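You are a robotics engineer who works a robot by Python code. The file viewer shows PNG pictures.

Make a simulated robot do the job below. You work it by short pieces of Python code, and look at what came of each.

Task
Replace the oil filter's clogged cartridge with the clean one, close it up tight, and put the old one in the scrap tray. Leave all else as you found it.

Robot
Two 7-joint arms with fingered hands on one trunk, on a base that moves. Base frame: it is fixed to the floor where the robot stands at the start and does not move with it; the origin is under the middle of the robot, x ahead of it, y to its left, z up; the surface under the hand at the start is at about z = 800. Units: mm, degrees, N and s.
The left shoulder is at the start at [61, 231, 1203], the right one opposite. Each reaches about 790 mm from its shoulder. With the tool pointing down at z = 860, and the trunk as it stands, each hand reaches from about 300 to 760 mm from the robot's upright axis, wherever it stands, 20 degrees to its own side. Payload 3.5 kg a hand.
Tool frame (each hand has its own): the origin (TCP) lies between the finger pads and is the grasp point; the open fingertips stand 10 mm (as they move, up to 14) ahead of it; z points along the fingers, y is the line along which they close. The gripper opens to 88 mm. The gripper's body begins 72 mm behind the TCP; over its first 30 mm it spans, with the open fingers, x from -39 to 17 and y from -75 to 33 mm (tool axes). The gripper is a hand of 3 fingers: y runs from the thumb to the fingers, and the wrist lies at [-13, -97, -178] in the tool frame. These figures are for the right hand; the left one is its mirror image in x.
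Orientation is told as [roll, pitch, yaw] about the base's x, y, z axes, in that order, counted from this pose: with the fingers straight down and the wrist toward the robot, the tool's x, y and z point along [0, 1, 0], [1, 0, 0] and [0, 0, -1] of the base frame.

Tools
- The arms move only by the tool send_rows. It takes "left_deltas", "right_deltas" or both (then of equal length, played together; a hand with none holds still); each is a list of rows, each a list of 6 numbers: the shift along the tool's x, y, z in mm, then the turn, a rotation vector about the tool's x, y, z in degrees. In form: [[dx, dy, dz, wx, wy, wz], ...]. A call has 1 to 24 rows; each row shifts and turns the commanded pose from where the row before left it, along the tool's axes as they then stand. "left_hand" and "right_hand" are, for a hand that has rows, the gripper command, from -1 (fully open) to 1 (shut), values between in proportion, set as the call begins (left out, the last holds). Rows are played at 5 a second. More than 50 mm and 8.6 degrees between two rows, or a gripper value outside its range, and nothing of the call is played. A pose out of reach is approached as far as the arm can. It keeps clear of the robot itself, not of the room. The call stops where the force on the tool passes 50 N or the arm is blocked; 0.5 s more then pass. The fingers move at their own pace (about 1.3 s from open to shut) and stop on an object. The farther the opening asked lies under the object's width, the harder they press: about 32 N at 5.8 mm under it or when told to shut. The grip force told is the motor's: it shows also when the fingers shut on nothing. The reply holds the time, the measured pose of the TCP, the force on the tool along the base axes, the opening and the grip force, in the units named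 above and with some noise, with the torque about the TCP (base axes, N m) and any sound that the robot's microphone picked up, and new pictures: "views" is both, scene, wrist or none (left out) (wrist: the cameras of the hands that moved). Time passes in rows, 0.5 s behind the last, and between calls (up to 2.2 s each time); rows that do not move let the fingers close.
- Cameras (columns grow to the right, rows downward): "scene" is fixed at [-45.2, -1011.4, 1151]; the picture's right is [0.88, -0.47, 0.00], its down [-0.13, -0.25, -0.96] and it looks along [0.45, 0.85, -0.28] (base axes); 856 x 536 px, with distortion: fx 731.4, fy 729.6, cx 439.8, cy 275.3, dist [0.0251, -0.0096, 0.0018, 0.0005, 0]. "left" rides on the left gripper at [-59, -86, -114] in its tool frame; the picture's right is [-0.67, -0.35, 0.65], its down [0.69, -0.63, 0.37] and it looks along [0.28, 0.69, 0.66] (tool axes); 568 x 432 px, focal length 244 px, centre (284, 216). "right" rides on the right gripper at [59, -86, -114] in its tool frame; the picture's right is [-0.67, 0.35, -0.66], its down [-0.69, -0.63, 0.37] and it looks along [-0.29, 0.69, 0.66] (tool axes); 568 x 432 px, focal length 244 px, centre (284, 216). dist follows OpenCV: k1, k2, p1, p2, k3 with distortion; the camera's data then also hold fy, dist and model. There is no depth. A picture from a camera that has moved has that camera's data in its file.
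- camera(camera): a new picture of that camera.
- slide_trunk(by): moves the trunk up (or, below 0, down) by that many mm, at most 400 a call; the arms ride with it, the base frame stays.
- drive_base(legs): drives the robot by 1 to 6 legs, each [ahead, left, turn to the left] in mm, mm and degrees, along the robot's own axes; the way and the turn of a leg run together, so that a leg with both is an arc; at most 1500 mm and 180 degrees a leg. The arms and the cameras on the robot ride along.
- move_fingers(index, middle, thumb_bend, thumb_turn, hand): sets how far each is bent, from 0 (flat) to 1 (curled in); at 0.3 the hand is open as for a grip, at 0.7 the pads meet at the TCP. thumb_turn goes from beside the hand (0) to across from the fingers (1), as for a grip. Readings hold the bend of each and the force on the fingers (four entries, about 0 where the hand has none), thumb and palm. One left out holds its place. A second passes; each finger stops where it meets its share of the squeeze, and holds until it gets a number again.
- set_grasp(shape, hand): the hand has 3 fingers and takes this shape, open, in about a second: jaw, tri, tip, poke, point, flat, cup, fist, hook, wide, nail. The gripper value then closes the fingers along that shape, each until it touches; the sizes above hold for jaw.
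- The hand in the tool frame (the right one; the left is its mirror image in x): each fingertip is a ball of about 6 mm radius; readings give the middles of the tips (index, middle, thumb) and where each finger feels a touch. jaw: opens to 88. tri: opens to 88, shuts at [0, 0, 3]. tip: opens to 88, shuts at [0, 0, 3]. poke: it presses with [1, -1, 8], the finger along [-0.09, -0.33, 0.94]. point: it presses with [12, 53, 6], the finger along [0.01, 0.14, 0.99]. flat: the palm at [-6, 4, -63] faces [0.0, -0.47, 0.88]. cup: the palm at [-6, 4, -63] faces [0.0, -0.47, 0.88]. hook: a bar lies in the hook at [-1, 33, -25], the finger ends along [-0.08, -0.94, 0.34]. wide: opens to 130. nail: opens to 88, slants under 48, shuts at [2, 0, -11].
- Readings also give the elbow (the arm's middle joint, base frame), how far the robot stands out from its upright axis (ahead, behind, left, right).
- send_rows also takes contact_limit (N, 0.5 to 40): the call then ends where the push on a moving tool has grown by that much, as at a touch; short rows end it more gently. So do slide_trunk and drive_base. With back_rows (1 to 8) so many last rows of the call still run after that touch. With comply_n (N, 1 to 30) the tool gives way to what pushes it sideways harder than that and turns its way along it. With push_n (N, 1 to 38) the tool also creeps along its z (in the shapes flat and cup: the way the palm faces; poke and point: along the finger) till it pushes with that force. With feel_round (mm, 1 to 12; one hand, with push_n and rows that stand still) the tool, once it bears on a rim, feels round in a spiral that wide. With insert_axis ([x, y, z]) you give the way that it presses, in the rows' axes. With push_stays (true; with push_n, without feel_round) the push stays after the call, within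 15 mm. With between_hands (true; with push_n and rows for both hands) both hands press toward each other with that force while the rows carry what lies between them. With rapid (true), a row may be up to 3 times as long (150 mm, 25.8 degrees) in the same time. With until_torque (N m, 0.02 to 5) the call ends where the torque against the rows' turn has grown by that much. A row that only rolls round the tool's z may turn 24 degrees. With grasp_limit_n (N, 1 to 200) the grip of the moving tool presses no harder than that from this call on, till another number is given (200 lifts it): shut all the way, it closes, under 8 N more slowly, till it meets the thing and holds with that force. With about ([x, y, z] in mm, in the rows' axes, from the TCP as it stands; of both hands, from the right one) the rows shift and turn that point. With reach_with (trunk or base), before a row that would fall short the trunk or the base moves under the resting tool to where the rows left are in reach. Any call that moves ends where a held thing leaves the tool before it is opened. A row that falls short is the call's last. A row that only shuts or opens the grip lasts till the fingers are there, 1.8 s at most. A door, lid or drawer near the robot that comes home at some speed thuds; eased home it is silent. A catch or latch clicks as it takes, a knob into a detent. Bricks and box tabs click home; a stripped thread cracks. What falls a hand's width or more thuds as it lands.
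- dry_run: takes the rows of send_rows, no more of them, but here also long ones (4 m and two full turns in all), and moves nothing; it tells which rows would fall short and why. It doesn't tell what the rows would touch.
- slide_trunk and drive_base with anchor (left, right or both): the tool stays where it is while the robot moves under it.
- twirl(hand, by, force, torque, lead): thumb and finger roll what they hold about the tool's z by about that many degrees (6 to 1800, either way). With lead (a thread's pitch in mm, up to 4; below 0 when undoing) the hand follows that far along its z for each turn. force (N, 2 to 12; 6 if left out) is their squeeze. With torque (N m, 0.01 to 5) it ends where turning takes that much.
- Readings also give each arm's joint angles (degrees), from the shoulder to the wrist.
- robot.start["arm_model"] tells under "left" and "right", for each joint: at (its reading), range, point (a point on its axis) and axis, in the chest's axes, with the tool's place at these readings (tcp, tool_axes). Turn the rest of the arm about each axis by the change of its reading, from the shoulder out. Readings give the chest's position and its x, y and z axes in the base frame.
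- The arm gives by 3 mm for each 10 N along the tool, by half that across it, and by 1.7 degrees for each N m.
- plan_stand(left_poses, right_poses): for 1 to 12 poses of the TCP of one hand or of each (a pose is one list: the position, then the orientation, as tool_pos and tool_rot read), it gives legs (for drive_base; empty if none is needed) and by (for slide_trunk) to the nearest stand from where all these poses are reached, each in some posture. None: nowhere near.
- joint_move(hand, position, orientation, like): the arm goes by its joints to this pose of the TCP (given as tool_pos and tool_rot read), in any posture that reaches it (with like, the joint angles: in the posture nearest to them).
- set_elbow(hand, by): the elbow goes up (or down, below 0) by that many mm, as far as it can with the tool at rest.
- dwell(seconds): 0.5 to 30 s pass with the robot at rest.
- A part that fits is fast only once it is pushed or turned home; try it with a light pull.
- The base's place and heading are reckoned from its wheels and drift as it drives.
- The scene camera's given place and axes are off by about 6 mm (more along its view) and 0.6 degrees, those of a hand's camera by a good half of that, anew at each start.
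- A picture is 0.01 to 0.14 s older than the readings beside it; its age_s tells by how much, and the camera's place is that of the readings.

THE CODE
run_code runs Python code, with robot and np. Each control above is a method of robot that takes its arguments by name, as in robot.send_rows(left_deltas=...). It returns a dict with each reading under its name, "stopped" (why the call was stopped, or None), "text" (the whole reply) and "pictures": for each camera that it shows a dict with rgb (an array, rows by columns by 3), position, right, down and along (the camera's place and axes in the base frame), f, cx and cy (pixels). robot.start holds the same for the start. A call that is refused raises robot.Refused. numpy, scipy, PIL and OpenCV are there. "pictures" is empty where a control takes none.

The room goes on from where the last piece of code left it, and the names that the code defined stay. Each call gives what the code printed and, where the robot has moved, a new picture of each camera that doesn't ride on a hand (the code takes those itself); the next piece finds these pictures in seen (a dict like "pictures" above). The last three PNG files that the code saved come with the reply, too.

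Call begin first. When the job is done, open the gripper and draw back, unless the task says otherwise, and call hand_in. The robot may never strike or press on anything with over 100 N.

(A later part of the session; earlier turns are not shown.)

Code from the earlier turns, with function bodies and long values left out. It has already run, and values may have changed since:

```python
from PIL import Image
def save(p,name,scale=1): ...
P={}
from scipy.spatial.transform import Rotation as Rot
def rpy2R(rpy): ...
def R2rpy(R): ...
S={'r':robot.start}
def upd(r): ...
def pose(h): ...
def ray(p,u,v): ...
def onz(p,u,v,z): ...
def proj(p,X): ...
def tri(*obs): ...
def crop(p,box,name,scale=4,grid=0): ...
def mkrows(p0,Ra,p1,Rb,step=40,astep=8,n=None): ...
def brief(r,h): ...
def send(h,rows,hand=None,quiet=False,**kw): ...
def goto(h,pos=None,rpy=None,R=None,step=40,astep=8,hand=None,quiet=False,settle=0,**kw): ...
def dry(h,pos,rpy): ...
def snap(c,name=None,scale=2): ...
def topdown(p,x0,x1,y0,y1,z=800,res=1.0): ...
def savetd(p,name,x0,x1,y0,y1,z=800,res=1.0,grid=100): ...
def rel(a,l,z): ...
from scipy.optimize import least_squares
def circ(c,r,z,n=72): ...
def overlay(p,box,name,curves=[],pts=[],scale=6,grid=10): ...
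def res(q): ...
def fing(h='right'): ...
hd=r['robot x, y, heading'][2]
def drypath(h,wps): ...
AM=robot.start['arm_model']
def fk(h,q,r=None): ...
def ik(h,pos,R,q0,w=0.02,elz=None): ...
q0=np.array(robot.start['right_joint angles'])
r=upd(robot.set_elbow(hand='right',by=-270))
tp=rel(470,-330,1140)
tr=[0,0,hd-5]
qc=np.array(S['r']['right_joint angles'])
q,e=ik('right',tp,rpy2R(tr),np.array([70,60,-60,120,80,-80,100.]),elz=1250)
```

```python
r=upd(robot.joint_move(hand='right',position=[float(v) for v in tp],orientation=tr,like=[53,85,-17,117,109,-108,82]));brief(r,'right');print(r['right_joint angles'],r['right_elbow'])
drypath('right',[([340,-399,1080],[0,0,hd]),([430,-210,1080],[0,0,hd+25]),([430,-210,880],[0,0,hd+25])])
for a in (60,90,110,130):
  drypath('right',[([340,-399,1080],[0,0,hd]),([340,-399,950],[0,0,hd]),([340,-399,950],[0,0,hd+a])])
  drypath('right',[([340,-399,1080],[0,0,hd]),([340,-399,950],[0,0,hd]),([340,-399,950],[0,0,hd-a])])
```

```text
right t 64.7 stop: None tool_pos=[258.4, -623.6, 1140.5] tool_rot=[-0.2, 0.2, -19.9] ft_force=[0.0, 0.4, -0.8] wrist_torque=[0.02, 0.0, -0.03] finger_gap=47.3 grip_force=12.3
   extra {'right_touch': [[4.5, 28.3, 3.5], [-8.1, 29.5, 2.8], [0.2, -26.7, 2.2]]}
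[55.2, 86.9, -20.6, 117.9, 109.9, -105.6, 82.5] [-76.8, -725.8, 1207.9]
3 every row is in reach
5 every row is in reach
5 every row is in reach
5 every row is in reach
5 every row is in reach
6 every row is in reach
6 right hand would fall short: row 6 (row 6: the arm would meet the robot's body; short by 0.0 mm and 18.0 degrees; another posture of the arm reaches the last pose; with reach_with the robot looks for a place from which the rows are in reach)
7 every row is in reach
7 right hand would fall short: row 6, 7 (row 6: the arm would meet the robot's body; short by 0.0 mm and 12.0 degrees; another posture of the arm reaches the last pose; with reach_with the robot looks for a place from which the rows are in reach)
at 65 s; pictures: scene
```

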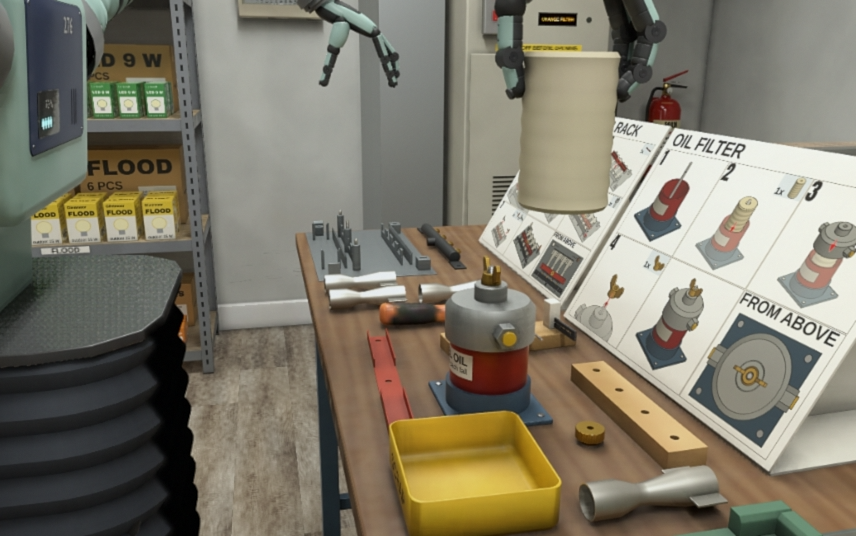

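```python
goto('left',rel(430,420,1110),[0,0,hd-10],quiet=True)
goto('right',[340,-399,1100],[0,0,hd],step=30)
P['r14']=snap('right')
goto('right',[420,-208,1080],[0,0,hd+25],step=30)
goto('right',[420,-208,960],[0,0,hd+25],step=30)
print(S['r']['right_joint angles'],S['r']['right_elbow'])
P['r15']=snap('right');P['l15']=snap('left');P['s15']=snap('scene')
p0,R_=pose('right')
cv=[circ((420,-208),26,805),circ(p0,26,p0[2]-72),circ(p0,26,p0[2]+20)]
overlay(P['r15'],(0,100,400,432),'a.png',cv,[],3,20)
overlay(P['l15'],(280,60,568,400),'b.png',cv,[],3,20)
```

```text
right t 67.9 stop: None tool_pos=[339.3, -397.8, 1100.4] tool_rot=[-0.2, 0.0, -14.6] ft_force=[-0.2, -0.4, -0.7] wrist_torque=[0.0, -0.01, 0.0] finger_gap=47.3 grip_force=11.9
   extra {'right_touch': [[3.7, 27.5, 2.9], [-7.9, 29.0, 3.1], [-0.3, -26.3, 2.6]], "right joints allow a turn about the tool's z of": [80.0, -130.0]}
right t 70.3 stop: None tool_pos=[417.9, -208.0, 1082.3] tool_rot=[0.4, -0.5, 10.1] ft_force=[0.2, -0.2, -1.5] wrist_torque=[-0.02, 0.0, -0.01] finger_gap=47.4 grip_force=11.4
   extra {'right_touch': [[3.4, 27.7, 2.9], [-8.9, 29.1, 3.0], [0.2, -27.2, 2.0]], "right joints allow a turn about the tool's z of": [80.0, -100.0]}
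right t 71.7 stop: None tool_pos=[421.1, -207.8, 958.9] tool_rot=[0.0, 0.0, 10.7] ft_force=[-0.3, 0.3, -0.9] wrist_torque=[-0.01, 0.02, 0.02] finger_gap=49.3 grip_force=12.1
   extra {'right_touch': [[4.3, 27.2, 3.9], [-8.8, 28.8, 3.4], [0.1, -26.8, 2.9]], "right joints allow a turn about the tool's z of": [80.0, -90.0]}
[76.4, 14.6, -58.2, 84.2, 67.2, -93.9, 80.8] [172.1, -482.0, 1091.0]
at 72 s; pictures: scene, a.png, b.png
```

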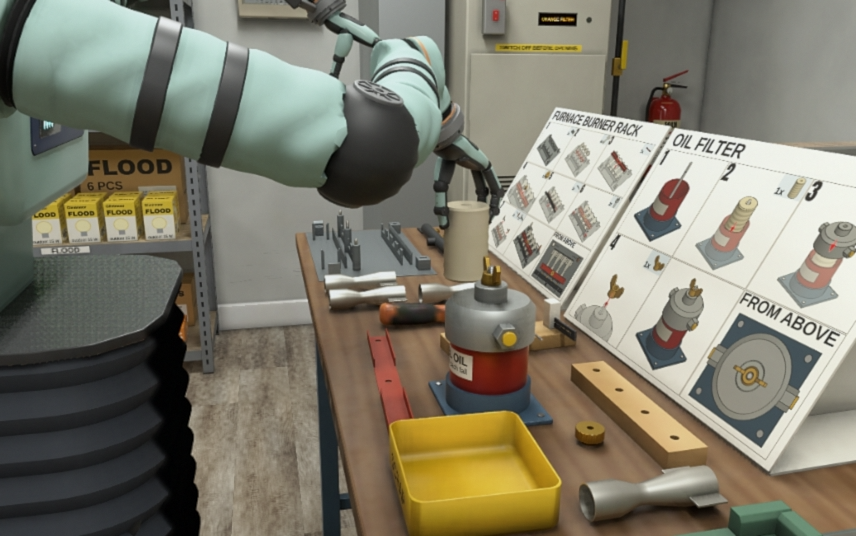

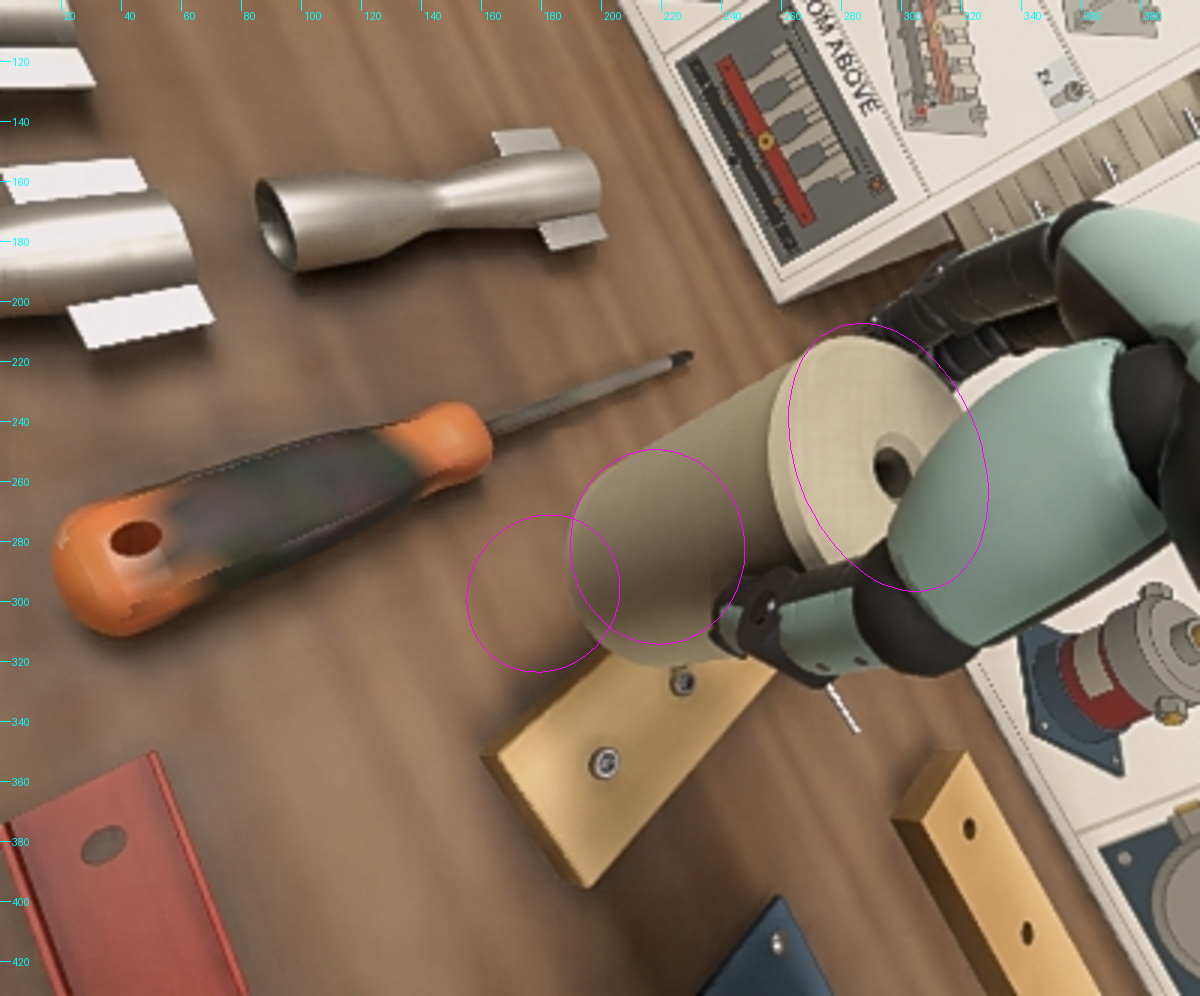

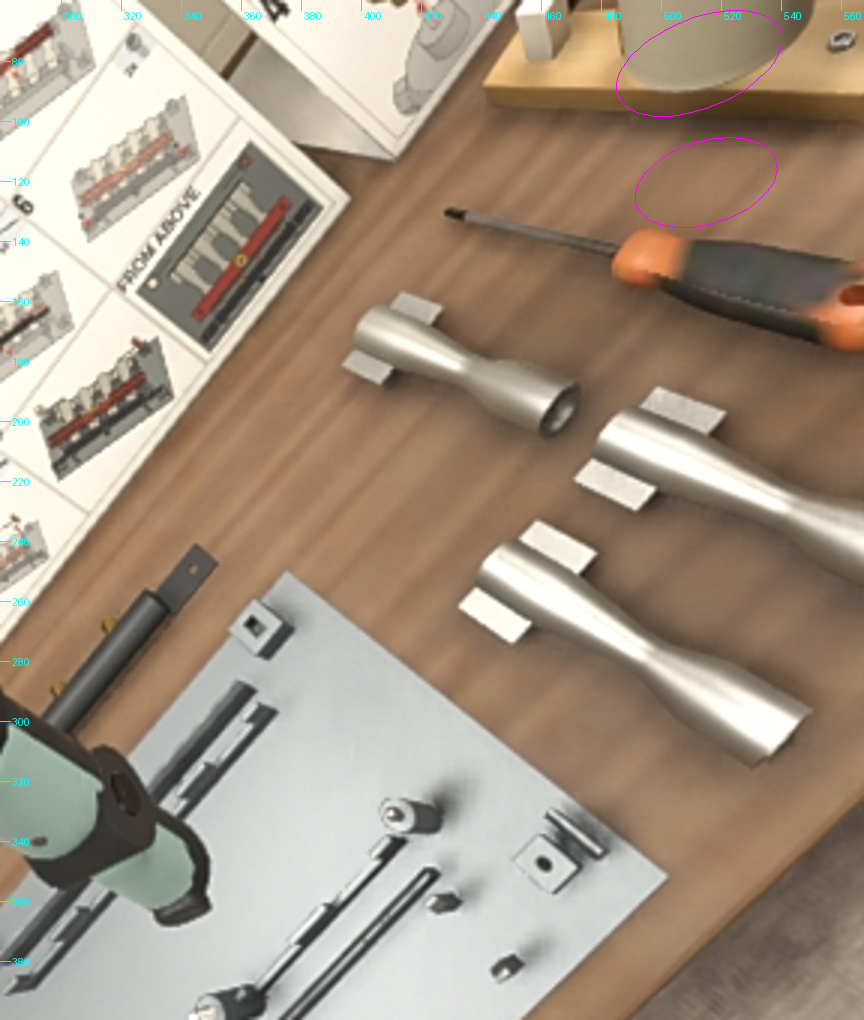

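```python
goto('right',[388,-198,905],[0,0,hd+25],step=20)
P['r16']=snap('right');P['l16']=snap('left')
p0,R_=pose('right')
cv=[circ(p0,26,803),circ(p0,26,p0[2]-72)]
overlay(P['r16'],(0,100,400,432),'a.png',cv,[],3,20)
overlay(P['l16'],(420,0,568,200),'b.png',cv,[],5,20)
```

```text
right t 72.8 stop: None tool_pos=[386.5, -198.1, 905.2] tool_rot=[0.0, -0.1, 10.7] ft_force=[-0.2, 0.3, -0.1] wrist_torque=[0.0, 0.01, 0.02] finger_gap=49.2 grip_force=12.4
   extra {'right_touch': [[3.5, 28.1, 3.9], [-8.2, 29.8, 3.6], [-0.4, -26.8, 3.6]], "right joints allow a turn about the tool's z of": [70.0, -110.0]}
at 73 s; pictures: scene, a.png, b.png
```

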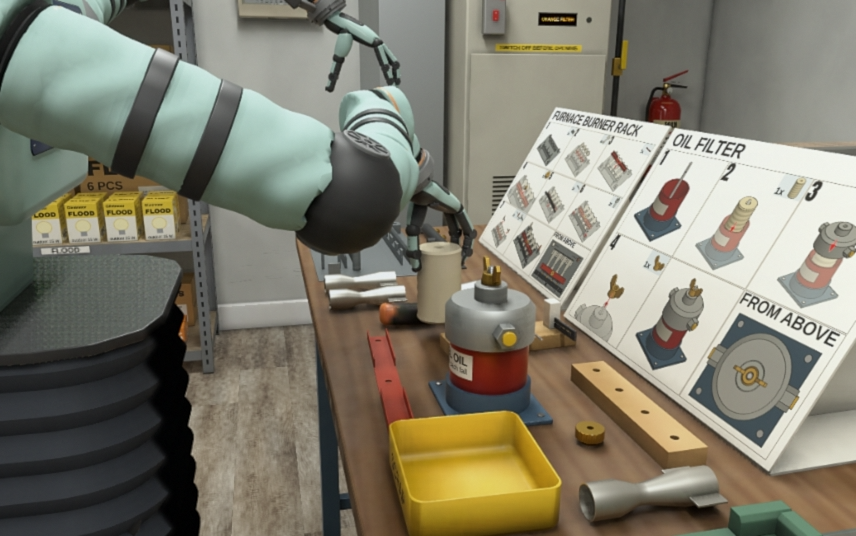

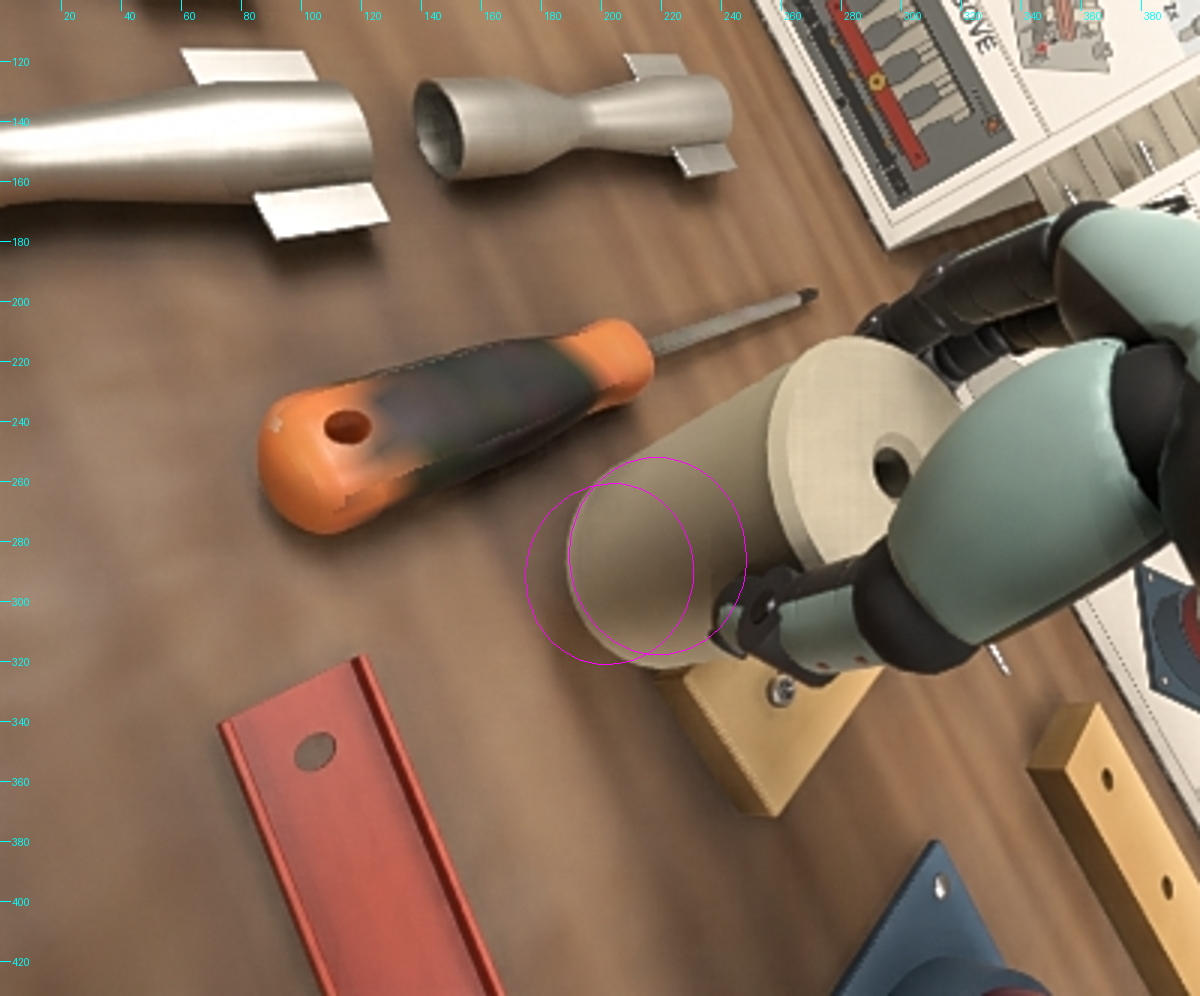

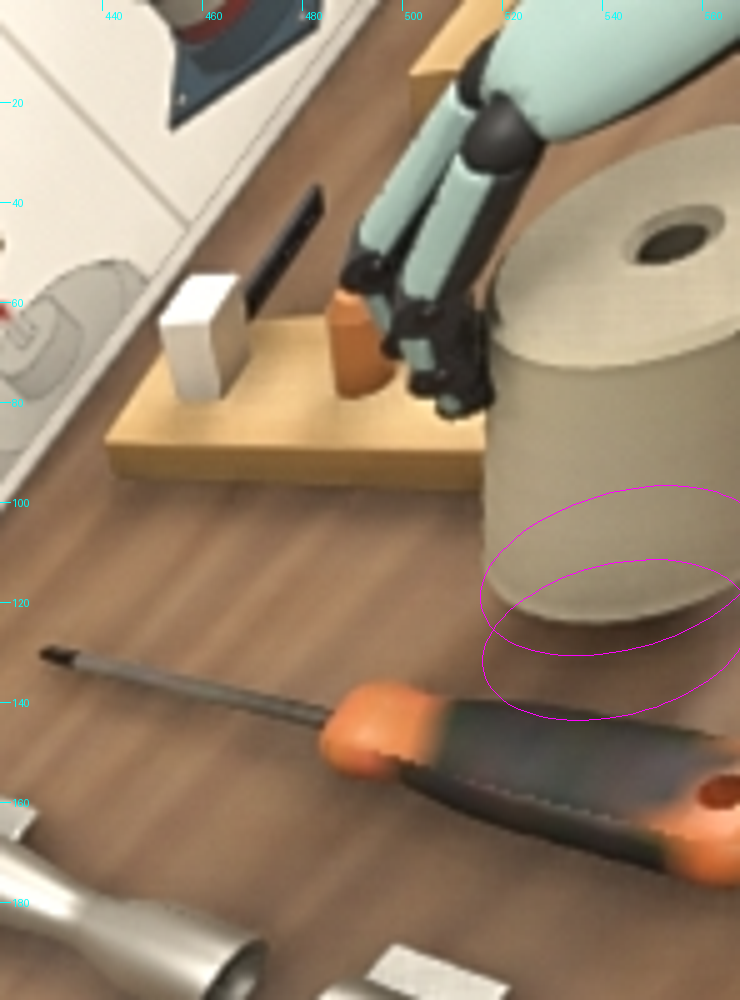

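```python
r=send('right',[[0,0,4,0,0,0]]*5+[[0,0,2,0,0,0]]*10,contact_limit=3);fing()
r=upd(robot.dwell(seconds=0.6));brief(r,'right')
P['r17']=snap('right','a.png')
```

```text
right t 75.7 stop: stopped in row 12 (right hand): the force on the tool changed by as much as was asked; the commanded pose now lies on the row's line, as far along as the tool got tool_pos=[387.6, -199.6, 876.4] tool_rot=[-0.1, 0.2, 10.2] ft_force=[0.1, 0.2, 0.1] wrist_torque=[0.02, 0.04, 0.02] finger_gap=49.2 grip_force=11.8
   extra {'right_touch': [[3.6, 27.7, 4.4], [-8.3, 29.6, 3.0], [-0.2, -26.8, 2.9]], "right joints allow a turn about the tool's z of": [70.0, -100.0], 'stopped in row 12 (right hand)': "the force on the tool changed by as much as was asked; the commanded pose now lies on the row's line, as far along as the tool got"}
{'right_finger_gap': 49.2, 'right_shape': 'jaw', 'right_bend': [0.47, 0.46, 0.48, 1.0], 'right_finger forces': [6.8, 4.5, 0.1, 0.1, 11.0, 0.0], 'right_fingertips': [[5.5, 31.3, 3.5], [-8.9, 32.4, 3.0], [0.1, -31.3, 3.0]], 'right_touch': [[3.6, 27.7, 4.4], [-8.3, 29.6, 3.0], [-0.2, -26.8, 2.9]]}
right t 76.3 stop: None tool_pos=[387.5, -199.6, 876.5] tool_rot=[-0.1, 0.1, 10.2] ft_force=[-0.1, 0.8, 0.2] wrist_torque=[0.05, -0.01, -0.05] finger_gap=49.2 grip_force=12.2
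   extra {'left_mean force': [-0.16, -0.12, -0.05], 'right_mean force': [0.18, -0.33, 0.67], 'right_touch': [[4.0, 27.9, 4.0], [-8.5, 28.7, 3.6], [-0.1, -27.0, 3.1]]}
at 76 s; pictures: scene, a.png
```

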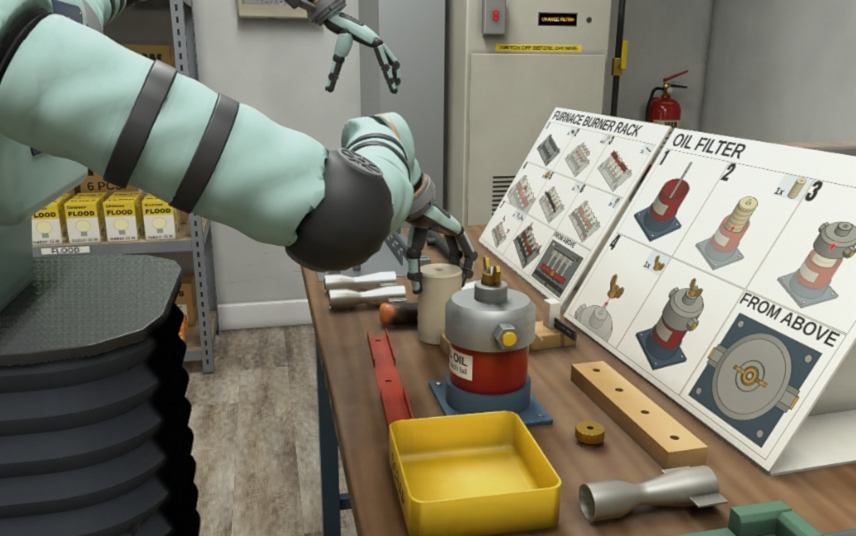

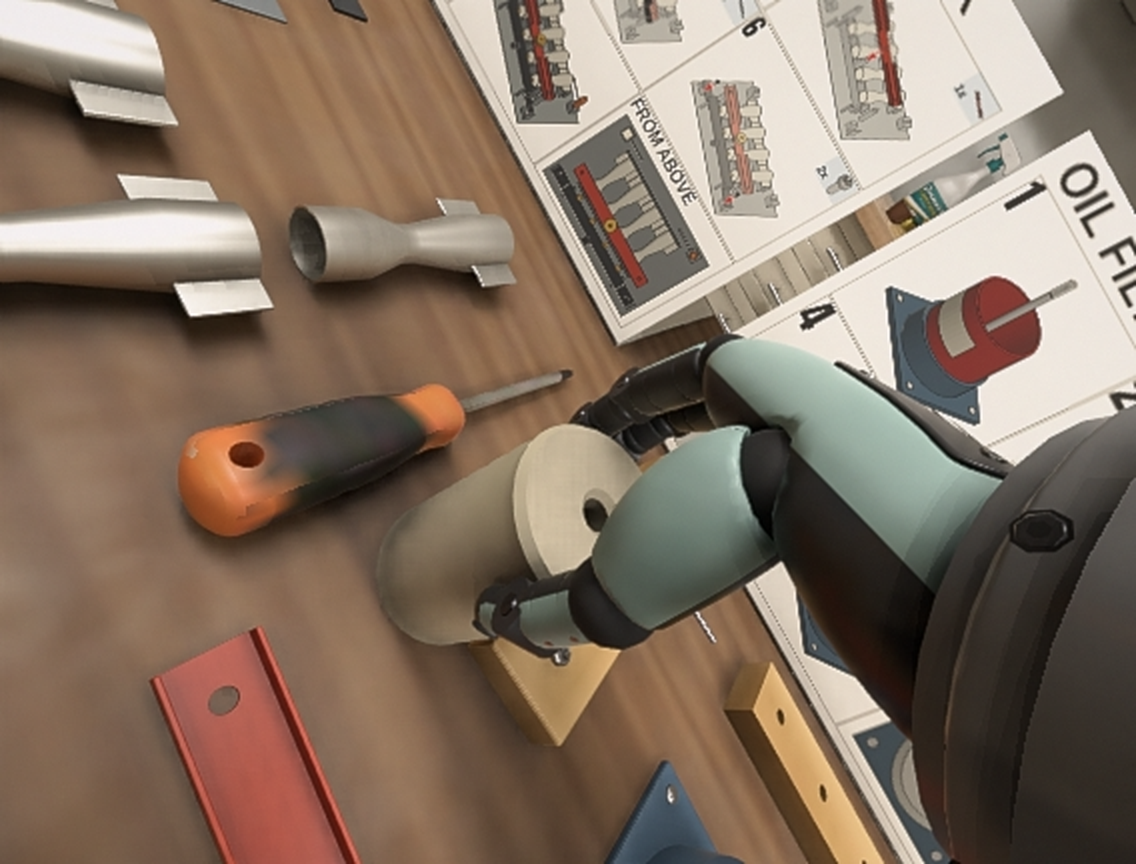

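```python
CART_SET=pose('right')
send('right',[[0]*6]*2,hand=-0.6,quiet=True)
send('right',[[0]*6]*2,hand=-1,quiet=True)
goto('right',[387.5,-199.6,925],step=15,quiet=True)
P['c1']=snap('right')
goto('right',[387.5,-199.6,1020],step=30,quiet=True)
P['c2']=snap('right','a.png')
V=[]
for pos,yaw in [([320,-425,1015],hd),([340,-399,1000],hd-40),([345,-415,1000],hd+45),([360,-410,1000],hd+95)]:
    goto('right',pos,[0,0,yaw],step=30,settle=2)
    V.append(snap('right'))
    print(S['r']['right_joint angles'],S['r']['right_elbow'])
def box_at(p,X,w=50,h=None):
    h=h or w;u,v=proj(p,X)[0];return (int(u-w),int(v-h),int(u+w),int(v+h))
def sheet(names,out,cols=2):
    ims=[Image.open(n) for n in names];w=max(i.width for i in ims);h=max(i.height for i in ims)
    s=Image.new('RGB',(w*cols,h*((len(ims)+cols-1)//cols)))
    for k,i in enumerate(ims): s.paste(i,((k%cols)*w,(k//cols)*h))
    s.save(out)
os_=__import__('os');os_.makedirs('/tmp/t',exist_ok=True)
for k,p in enumerate(V): crop(p,box_at(p,[340,-399,945],45),f'/tmp/t/{k}.png',8,10)
sheet([f'/tmp/t/{k}.png' for k in range(4)],'b.png')
```

```text
right t 88.6 stop: None tool_pos=[320.1, -426.2, 1014.6] tool_rot=[0.2, -0.1, -14.5] ft_force=[-0.4, -0.3, 0.5] wrist_torque=[-0.01, -0.02, -0.02] finger_gap=79.0 grip_force=0.1
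   extra {'left_mean force': [-0.17, -0.01, 0.01], 'right_mean force': [-0.18, -0.24, -0.16], "right joints allow a turn about the tool's z of": [40.0, -140.0]}
[66.4, 51.7, -48.4, 123.0, 87.1, -118.3, 112.9] [78.0, -653.2, 1119.7]
right t 90.8 stop: None tool_pos=[341.4, -397.9, 999.6] tool_rot=[-0.2, 0.0, -55.1] ft_force=[0.1, 0.3, 1.4] wrist_torque=[0.01, 0.03, 0.0] finger_gap=79.0 grip_force=0.1
   extra {'left_mean force': [-0.05, 0.12, -0.62], 'right_mean force': [0.15, 0.18, -0.44], "right joints allow a turn about the tool's z of": [0.0, -190.0]}
[92.9, 41.8, -78.8, 108.0, 110.0, -132.2, 171.6] [146.6, -585.6, 1214.7]
right t 94.3 stop: None tool_pos=[342.4, -415.0, 1000.0] tool_rot=[0.2, -0.1, 30.6] ft_force=[-1.1, -0.2, 0.4] wrist_torque=[0.03, 0.03, 0.01] finger_gap=79.0 grip_force=0.0
   extra {'left_mean force': [0.2, 0.02, -0.38], 'right_mean force': [-0.04, -0.18, 0.04], "right joints allow a turn about the tool's z of": [90.0, -100.0]}
[63.3, 55.8, -46.4, 111.9, 91.5, -79.9, 42.6] [58.0, -667.5, 1121.1]
right t 96.4 stop: None tool_pos=[359.3, -410.9, 1000.0] tool_rot=[0.1, 0.0, 80.3] ft_force=[0.2, -0.5, 0.1] wrist_torque=[0.04, 0.0, 0.02] finger_gap=79.0 grip_force=0.0
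   extra {'left_mean force': [-0.29, 0.11, -0.09], 'right_mean force': [-0.36, -0.38, -0.05], "right joints allow a turn about the tool's z of": [140.0, -50.0]}
[68.1, 45.2, -43.7, 85.4, 128.9, -95.4, -18.4] [103.2, -630.8, 1116.7]
at 96 s; pictures: scene, 2.png, 3.png, b.png
```

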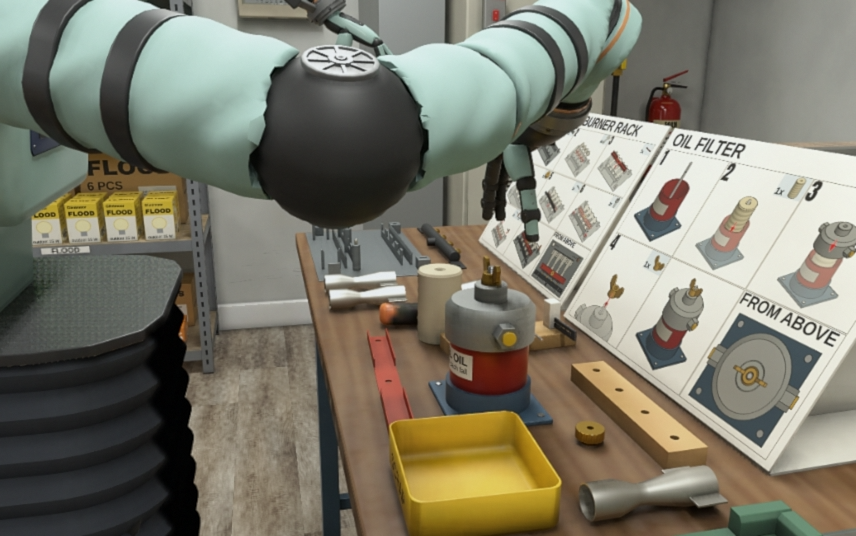

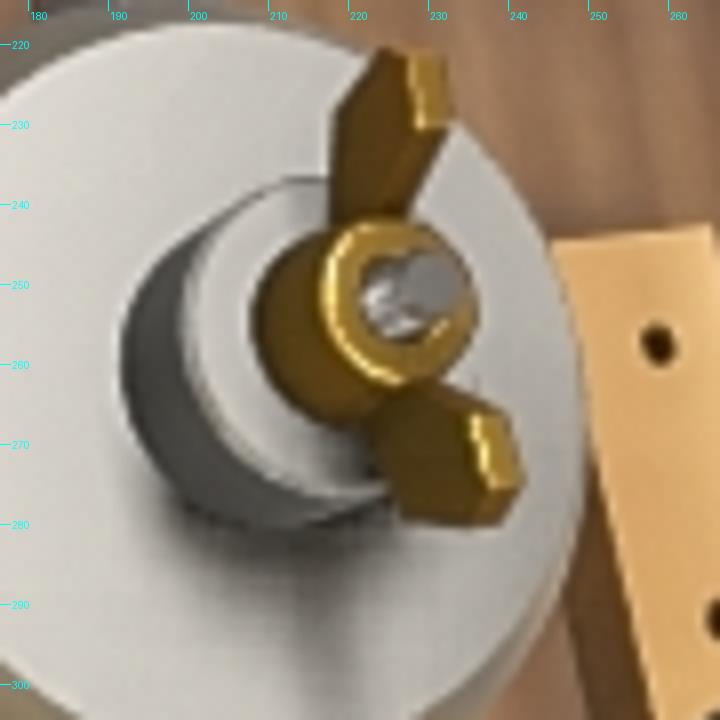

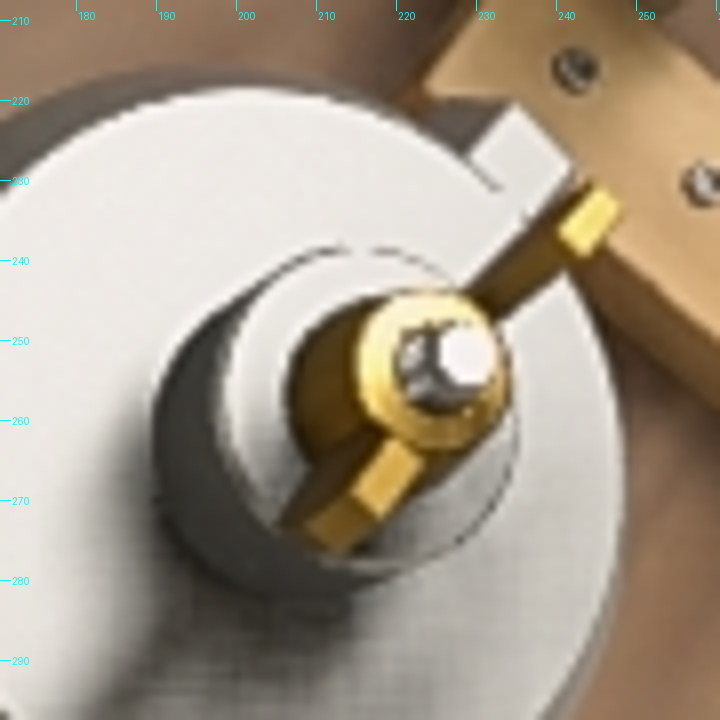

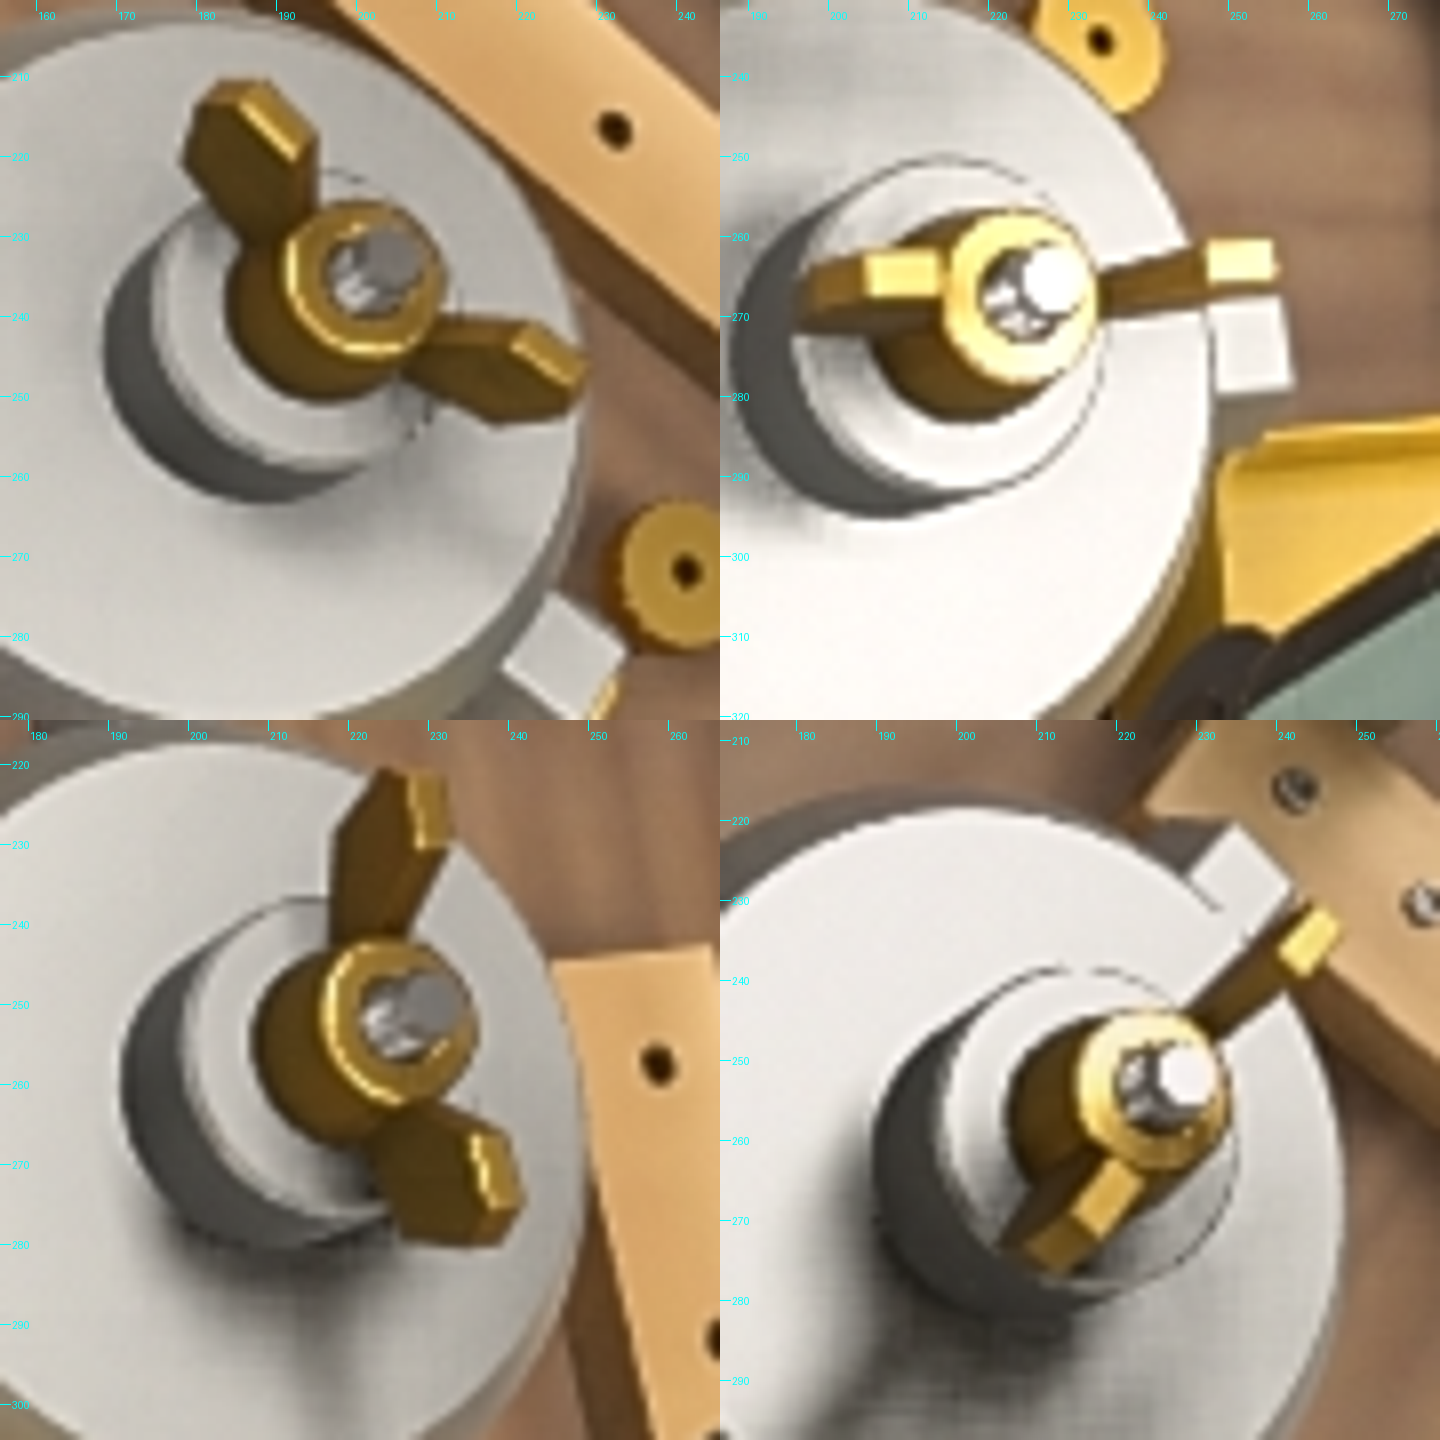

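```python
fing()
def corr(p,d):
    # d: camera-frame shift (3) and rotation vector in degrees (3)
    C=np.stack([p['right'],p['down'],p['along']],1)
    C2=C@Rot.from_rotvec(d[3:],degrees=True).as_matrix()
    q=dict(p);q['position']=p['position']+C@d[:3];q['right'],q['down'],q['along']=C2.T
    return q
OBS={'rod':[(V[0],204.3,232.8),(V[1],228.2,265.2),(V[2],230.4,249.6),(V[3],228.5,251.8)],
'wl':[(V[0],190,215.3),(V[1],209,264.5),(V[2],229.5,225.7),(V[3],244,235)],
'wr':[(V[0],223.7,245),(V[1],251.5,262.8),(V[2],238,270.5),(V[3],219,267.5)],
'knurl':[(V[0],241.2,271.7),(V[1],234,235.5)],
'hole':[(V[0],232.3,216.7),(V[2],258.8,257.6)],
'cart':[(P['r8'],228.8,278.3),(P['r9'],251.5,270.5),(P['r10'],298.5,250.5),(P['r7'],291.3,330.5),(P['r6'],251.8,269.7),(P['r5'],255,281.8)]}
def ba(OBS):
    keys=list(OBS);X0=np.concatenate([tri(*OBS[k])[0] for k in keys])
    def f(x):
        d=x[:6];e=list(d[:3]/2.5)+list(d[3:]/0.3)
        for i,k in enumerate(keys):
            for p,u,v in OBS[k]: e+=list((proj(corr(p,d),x[6+3*i:9+3*i])[0]-[u,v])/1.0)
        return e
    s=least_squares(f,np.r_[np.zeros(6),X0])
    print('d',s.x[:6].round(2),'rms',np.sqrt(np.mean(s.fun[6:]**2)).round(2))
    out={k:s.x[6+3*i:9+3*i] for i,k in enumerate(keys)}
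    for k in keys: print(k,out[k].round(1),tri(*OBS[k]))
    return s.x[:6],out
DR,F=ba(OBS)
w=F['wl']-F['wr'];print('wing dir',np.degrees(np.arctan2(w[1],w[0])),np.linalg.norm(w),(F['wl']+F['wr'])/2)
```

```text
{'right_finger_gap': 79.0, 'right_shape': 'jaw', 'right_bend': [0.31, 0.3, 0.36, 0.97], 'right_finger forces': [0.0, 0.0, 0.0, 0.1, 0.1, 0.0], 'right_fingertips': [[4.5, 50.8, 1.7], [-9.2, 50.1, 3.4], [-0.8, -50.0, 2.0]]}
d [-0.22  1.58 -1.31 -0.04 -0.11 -0.24] rms 0.89
rod [ 347.5 -395.7  947.2] (array([ 347.9, -394.7,  950.2]), [1.2, 1.0, 1.2, 1.4])
wl [ 351.8 -378.   952.6] (array([ 352.1, -377.4,  955.5]), [1.5, 0.9, 1.4, 1.4])
wr [ 343.6 -413.2  952.3] (array([ 343.9, -411.9,  955.2]), [1.0, 0.9, 1.4, 1.0])
knurl [ 396.2 -509.9  806.2] (array([ 396.9, -507.9,  811.3]), [0.1, 0.1])
hole [ 370.  -410.7  952. ] (array([ 368.5, -409. ,  957. ]), [3.0, 3.0])
cart [834.8 308.6 897.3] (array([836.7, 309. , 898.3]), [1.6, 0.9, 0.2, 1.1, 0.9, 1.5])
wing dir 76.92137642491674 36.1211538886886 [ 347.6680107  -395.60443239  952.46532331]
at 96 s; pictures: none, as the robot has not moved
```

```python
del OBS['hole']
DR,F=ba(OBS)
w=F['wl']-F['wr'];print('wing dir',np.degrees(np.arctan2(w[1],w[0])),np.linalg.norm(w),(F['wl']+F['wr'])/2)
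ax=F['rod'][:2]
Vc=[corr(p,DR) for p in V]
zt=F['rod'][2]
cv=[circ(ax,3,zt),circ(ax,7.5,zt-5),circ(ax,8.5,zt-16),circ(ax,15,zt-16),circ(ax,15,zt-30),circ(ax,38,zt-30)]
for k,p in enumerate(Vc): overlay(p,box_at(p,[347,-396,935],48),f'/tmp/t/{k}.bmp',cv,[F['wl'],F['wr']],8)
sheet([f'/tmp/t/{k}.bmp' for k in range(4)],'b.png')
r=upd(robot.set_grasp(shape='jaw',hand='right'));fing()
```

```text
d [-0.04  1.39 -0.99 -0.02 -0.06 -0.12] rms 0.66
rod [ 347.6 -395.6  948.1] (array([ 347.9, -394.7,  950.2]), [1.2, 1.0, 1.2, 1.4])
wl [ 351.8 -378.   953.5] (array([ 352.1, -377.4,  955.5]), [1.5, 0.9, 1.4, 1.4])
wr [ 343.6 -413.   953.2] (array([ 343.9, -411.9,  955.2]), [1.0, 0.9, 1.4, 1.0])
knurl [ 396.2 -509.4  808. ] (array([ 396.9, -507.9,  811.3]), [0.1, 0.1])
cart [835.3 308.2 897.1] (array([836.7, 309. , 898.3]), [1.6, 0.9, 0.2, 1.1, 0.9, 1.5])
wing dir 76.78230544809745 35.94863461849894 [ 347.72393734 -395.52077896  953.35971707]
{'right_finger_gap': 79.0, 'right_shape': 'jaw', 'right_bend': [0.31, 0.3, 0.36, 0.97], 'right_finger forces': [0.1, 0.1, 0.1, 0.0, 0.0, 0.0], 'right_fingertips': [[4.5, 50.8, 1.7], [-9.2, 50.1, 3.4], [-0.8, -50.0, 2.0]]}
at 99 s; pictures: scene, b.png
```

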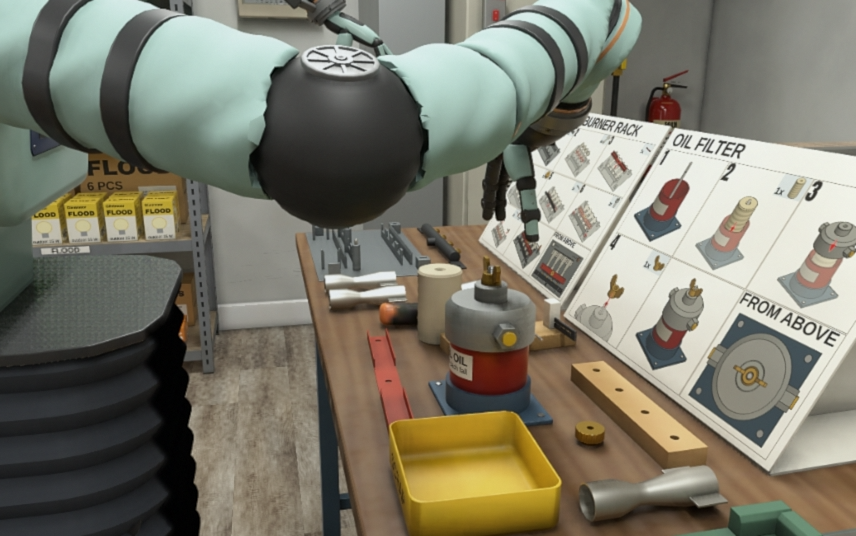

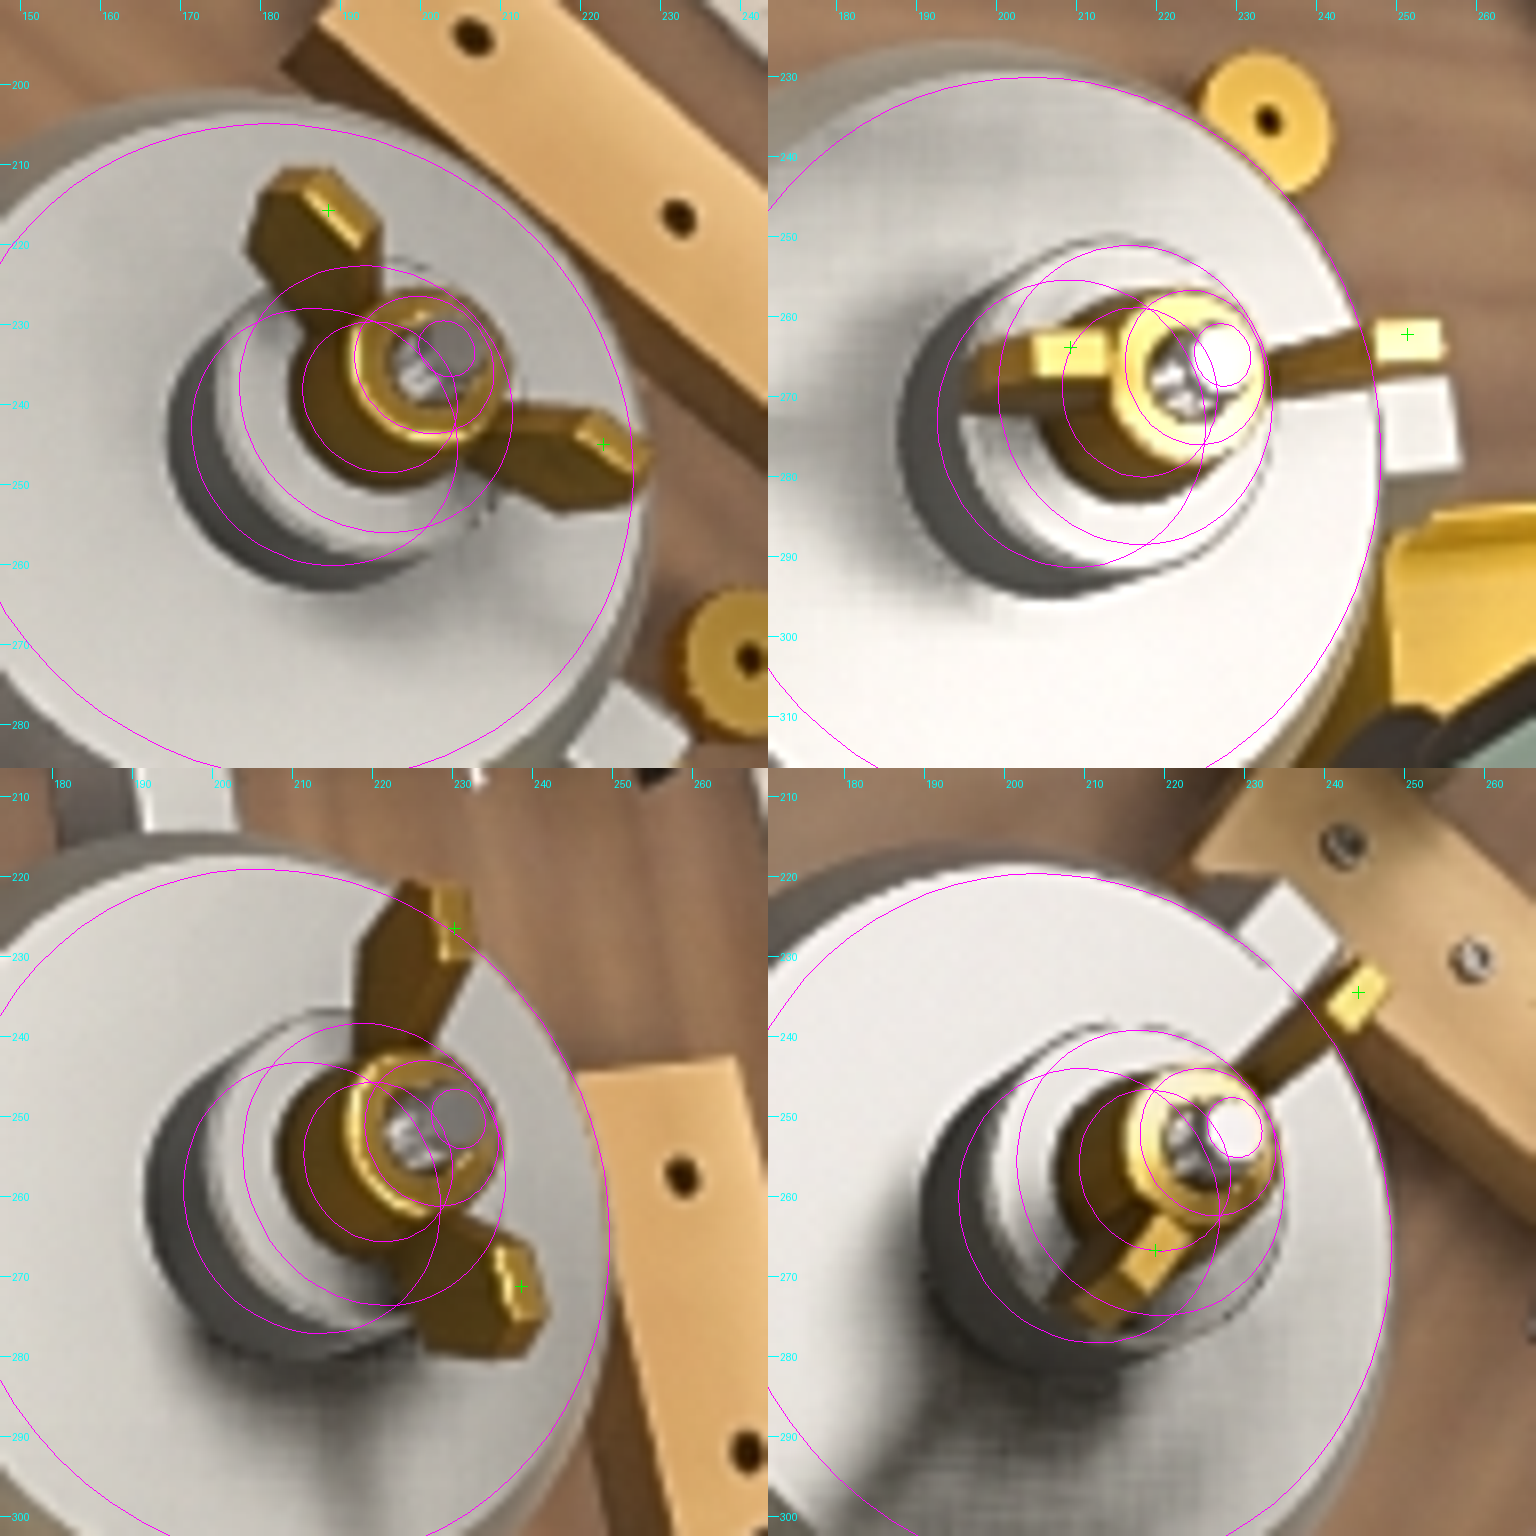

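```python
goto('right',[347.6,-395.6,1010],[0,0,-13],step=30,quiet=True)
P['t0']=snap('right')
for g in (0.3,0.6,1,0,-1):
    send('right',[[0]*6]*2,hand=g,quiet=True,grasp_limit_n=200);print(g,S['r']['time_s']);fing()
    if g==0.6: P['t1']=snap('right')
P['t2']=snap('right')
for k,n in enumerate(['t0','t1','t2']): crop(P[n],(180,150,420,380),f'/tmp/t/{k}.bmp',3,20)
crop(P['r9'],(180,150,420,380),f'/tmp/t/3.bmp',3,20)
sheet([f'/tmp/t/{k}.bmp' for k in range(4)],'b.png')
```

```text
0.3 105.8
{'right_finger_gap': 29.8, 'right_shape': 'jaw', 'right_bend': [0.57, 0.56, 0.57, 1.0], 'right_finger forces': [0.1, 0.0, 0.0, 0.1, 0.1, 0.0], 'right_fingertips': [[5.5, 21.8, 2.7], [-9.0, 20.9, 3.1], [0.1, -21.1, 3.6]]}
0.6 107.2
{'right_finger_gap': 17.1, 'right_shape': 'jaw', 'right_bend': [0.62, 0.63, 0.62, 1.0], 'right_finger forces': [0.0, 0.0, 0.0, 0.0, 0.1, 0.1], 'right_fingertips': [[5.2, 14.2, 2.6], [-9.9, 14.0, 3.5], [-0.2, -14.8, 1.8]]}
1 108.7
{'right_finger_gap': 0.0, 'right_shape': 'jaw', 'right_bend': [0.72, 0.72, 0.75, 1.0], 'right_finger forces': [0.1, 0.0, 0.0, 0.0, 0.0, 0.1], 'right_fingertips': [[4.5, -3.3, 1.0], [-9.0, 0.4, 1.9], [-2.1, 0.7, 0.0]]}
0 110.1
{'right_finger_gap': 43.6, 'right_shape': 'jaw', 'right_bend': [0.5, 0.5, 0.5, 1.0], 'right_finger forces': [0.0, 0.1, 0.0, 0.0, 0.0, 0.0], 'right_fingertips': [[5.2, 28.7, 2.4], [-8.7, 28.3, 3.4], [-0.3, -28.6, 2.6]]}
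-1 115.5
{'right_finger_gap': 82.5, 'right_shape': 'jaw', 'right_bend': [0.3, 0.3, 0.34, 0.97], 'right_finger forces': [0.1, 0.0, 0.1, 0.0, 0.0, 0.1], 'right_fingertips': [[5.1, 49.2, 1.6], [-9.7, 50.5, 3.5], [0.0, -51.2, 0.7]]}
at 116 s; pictures: scene, b.png
```

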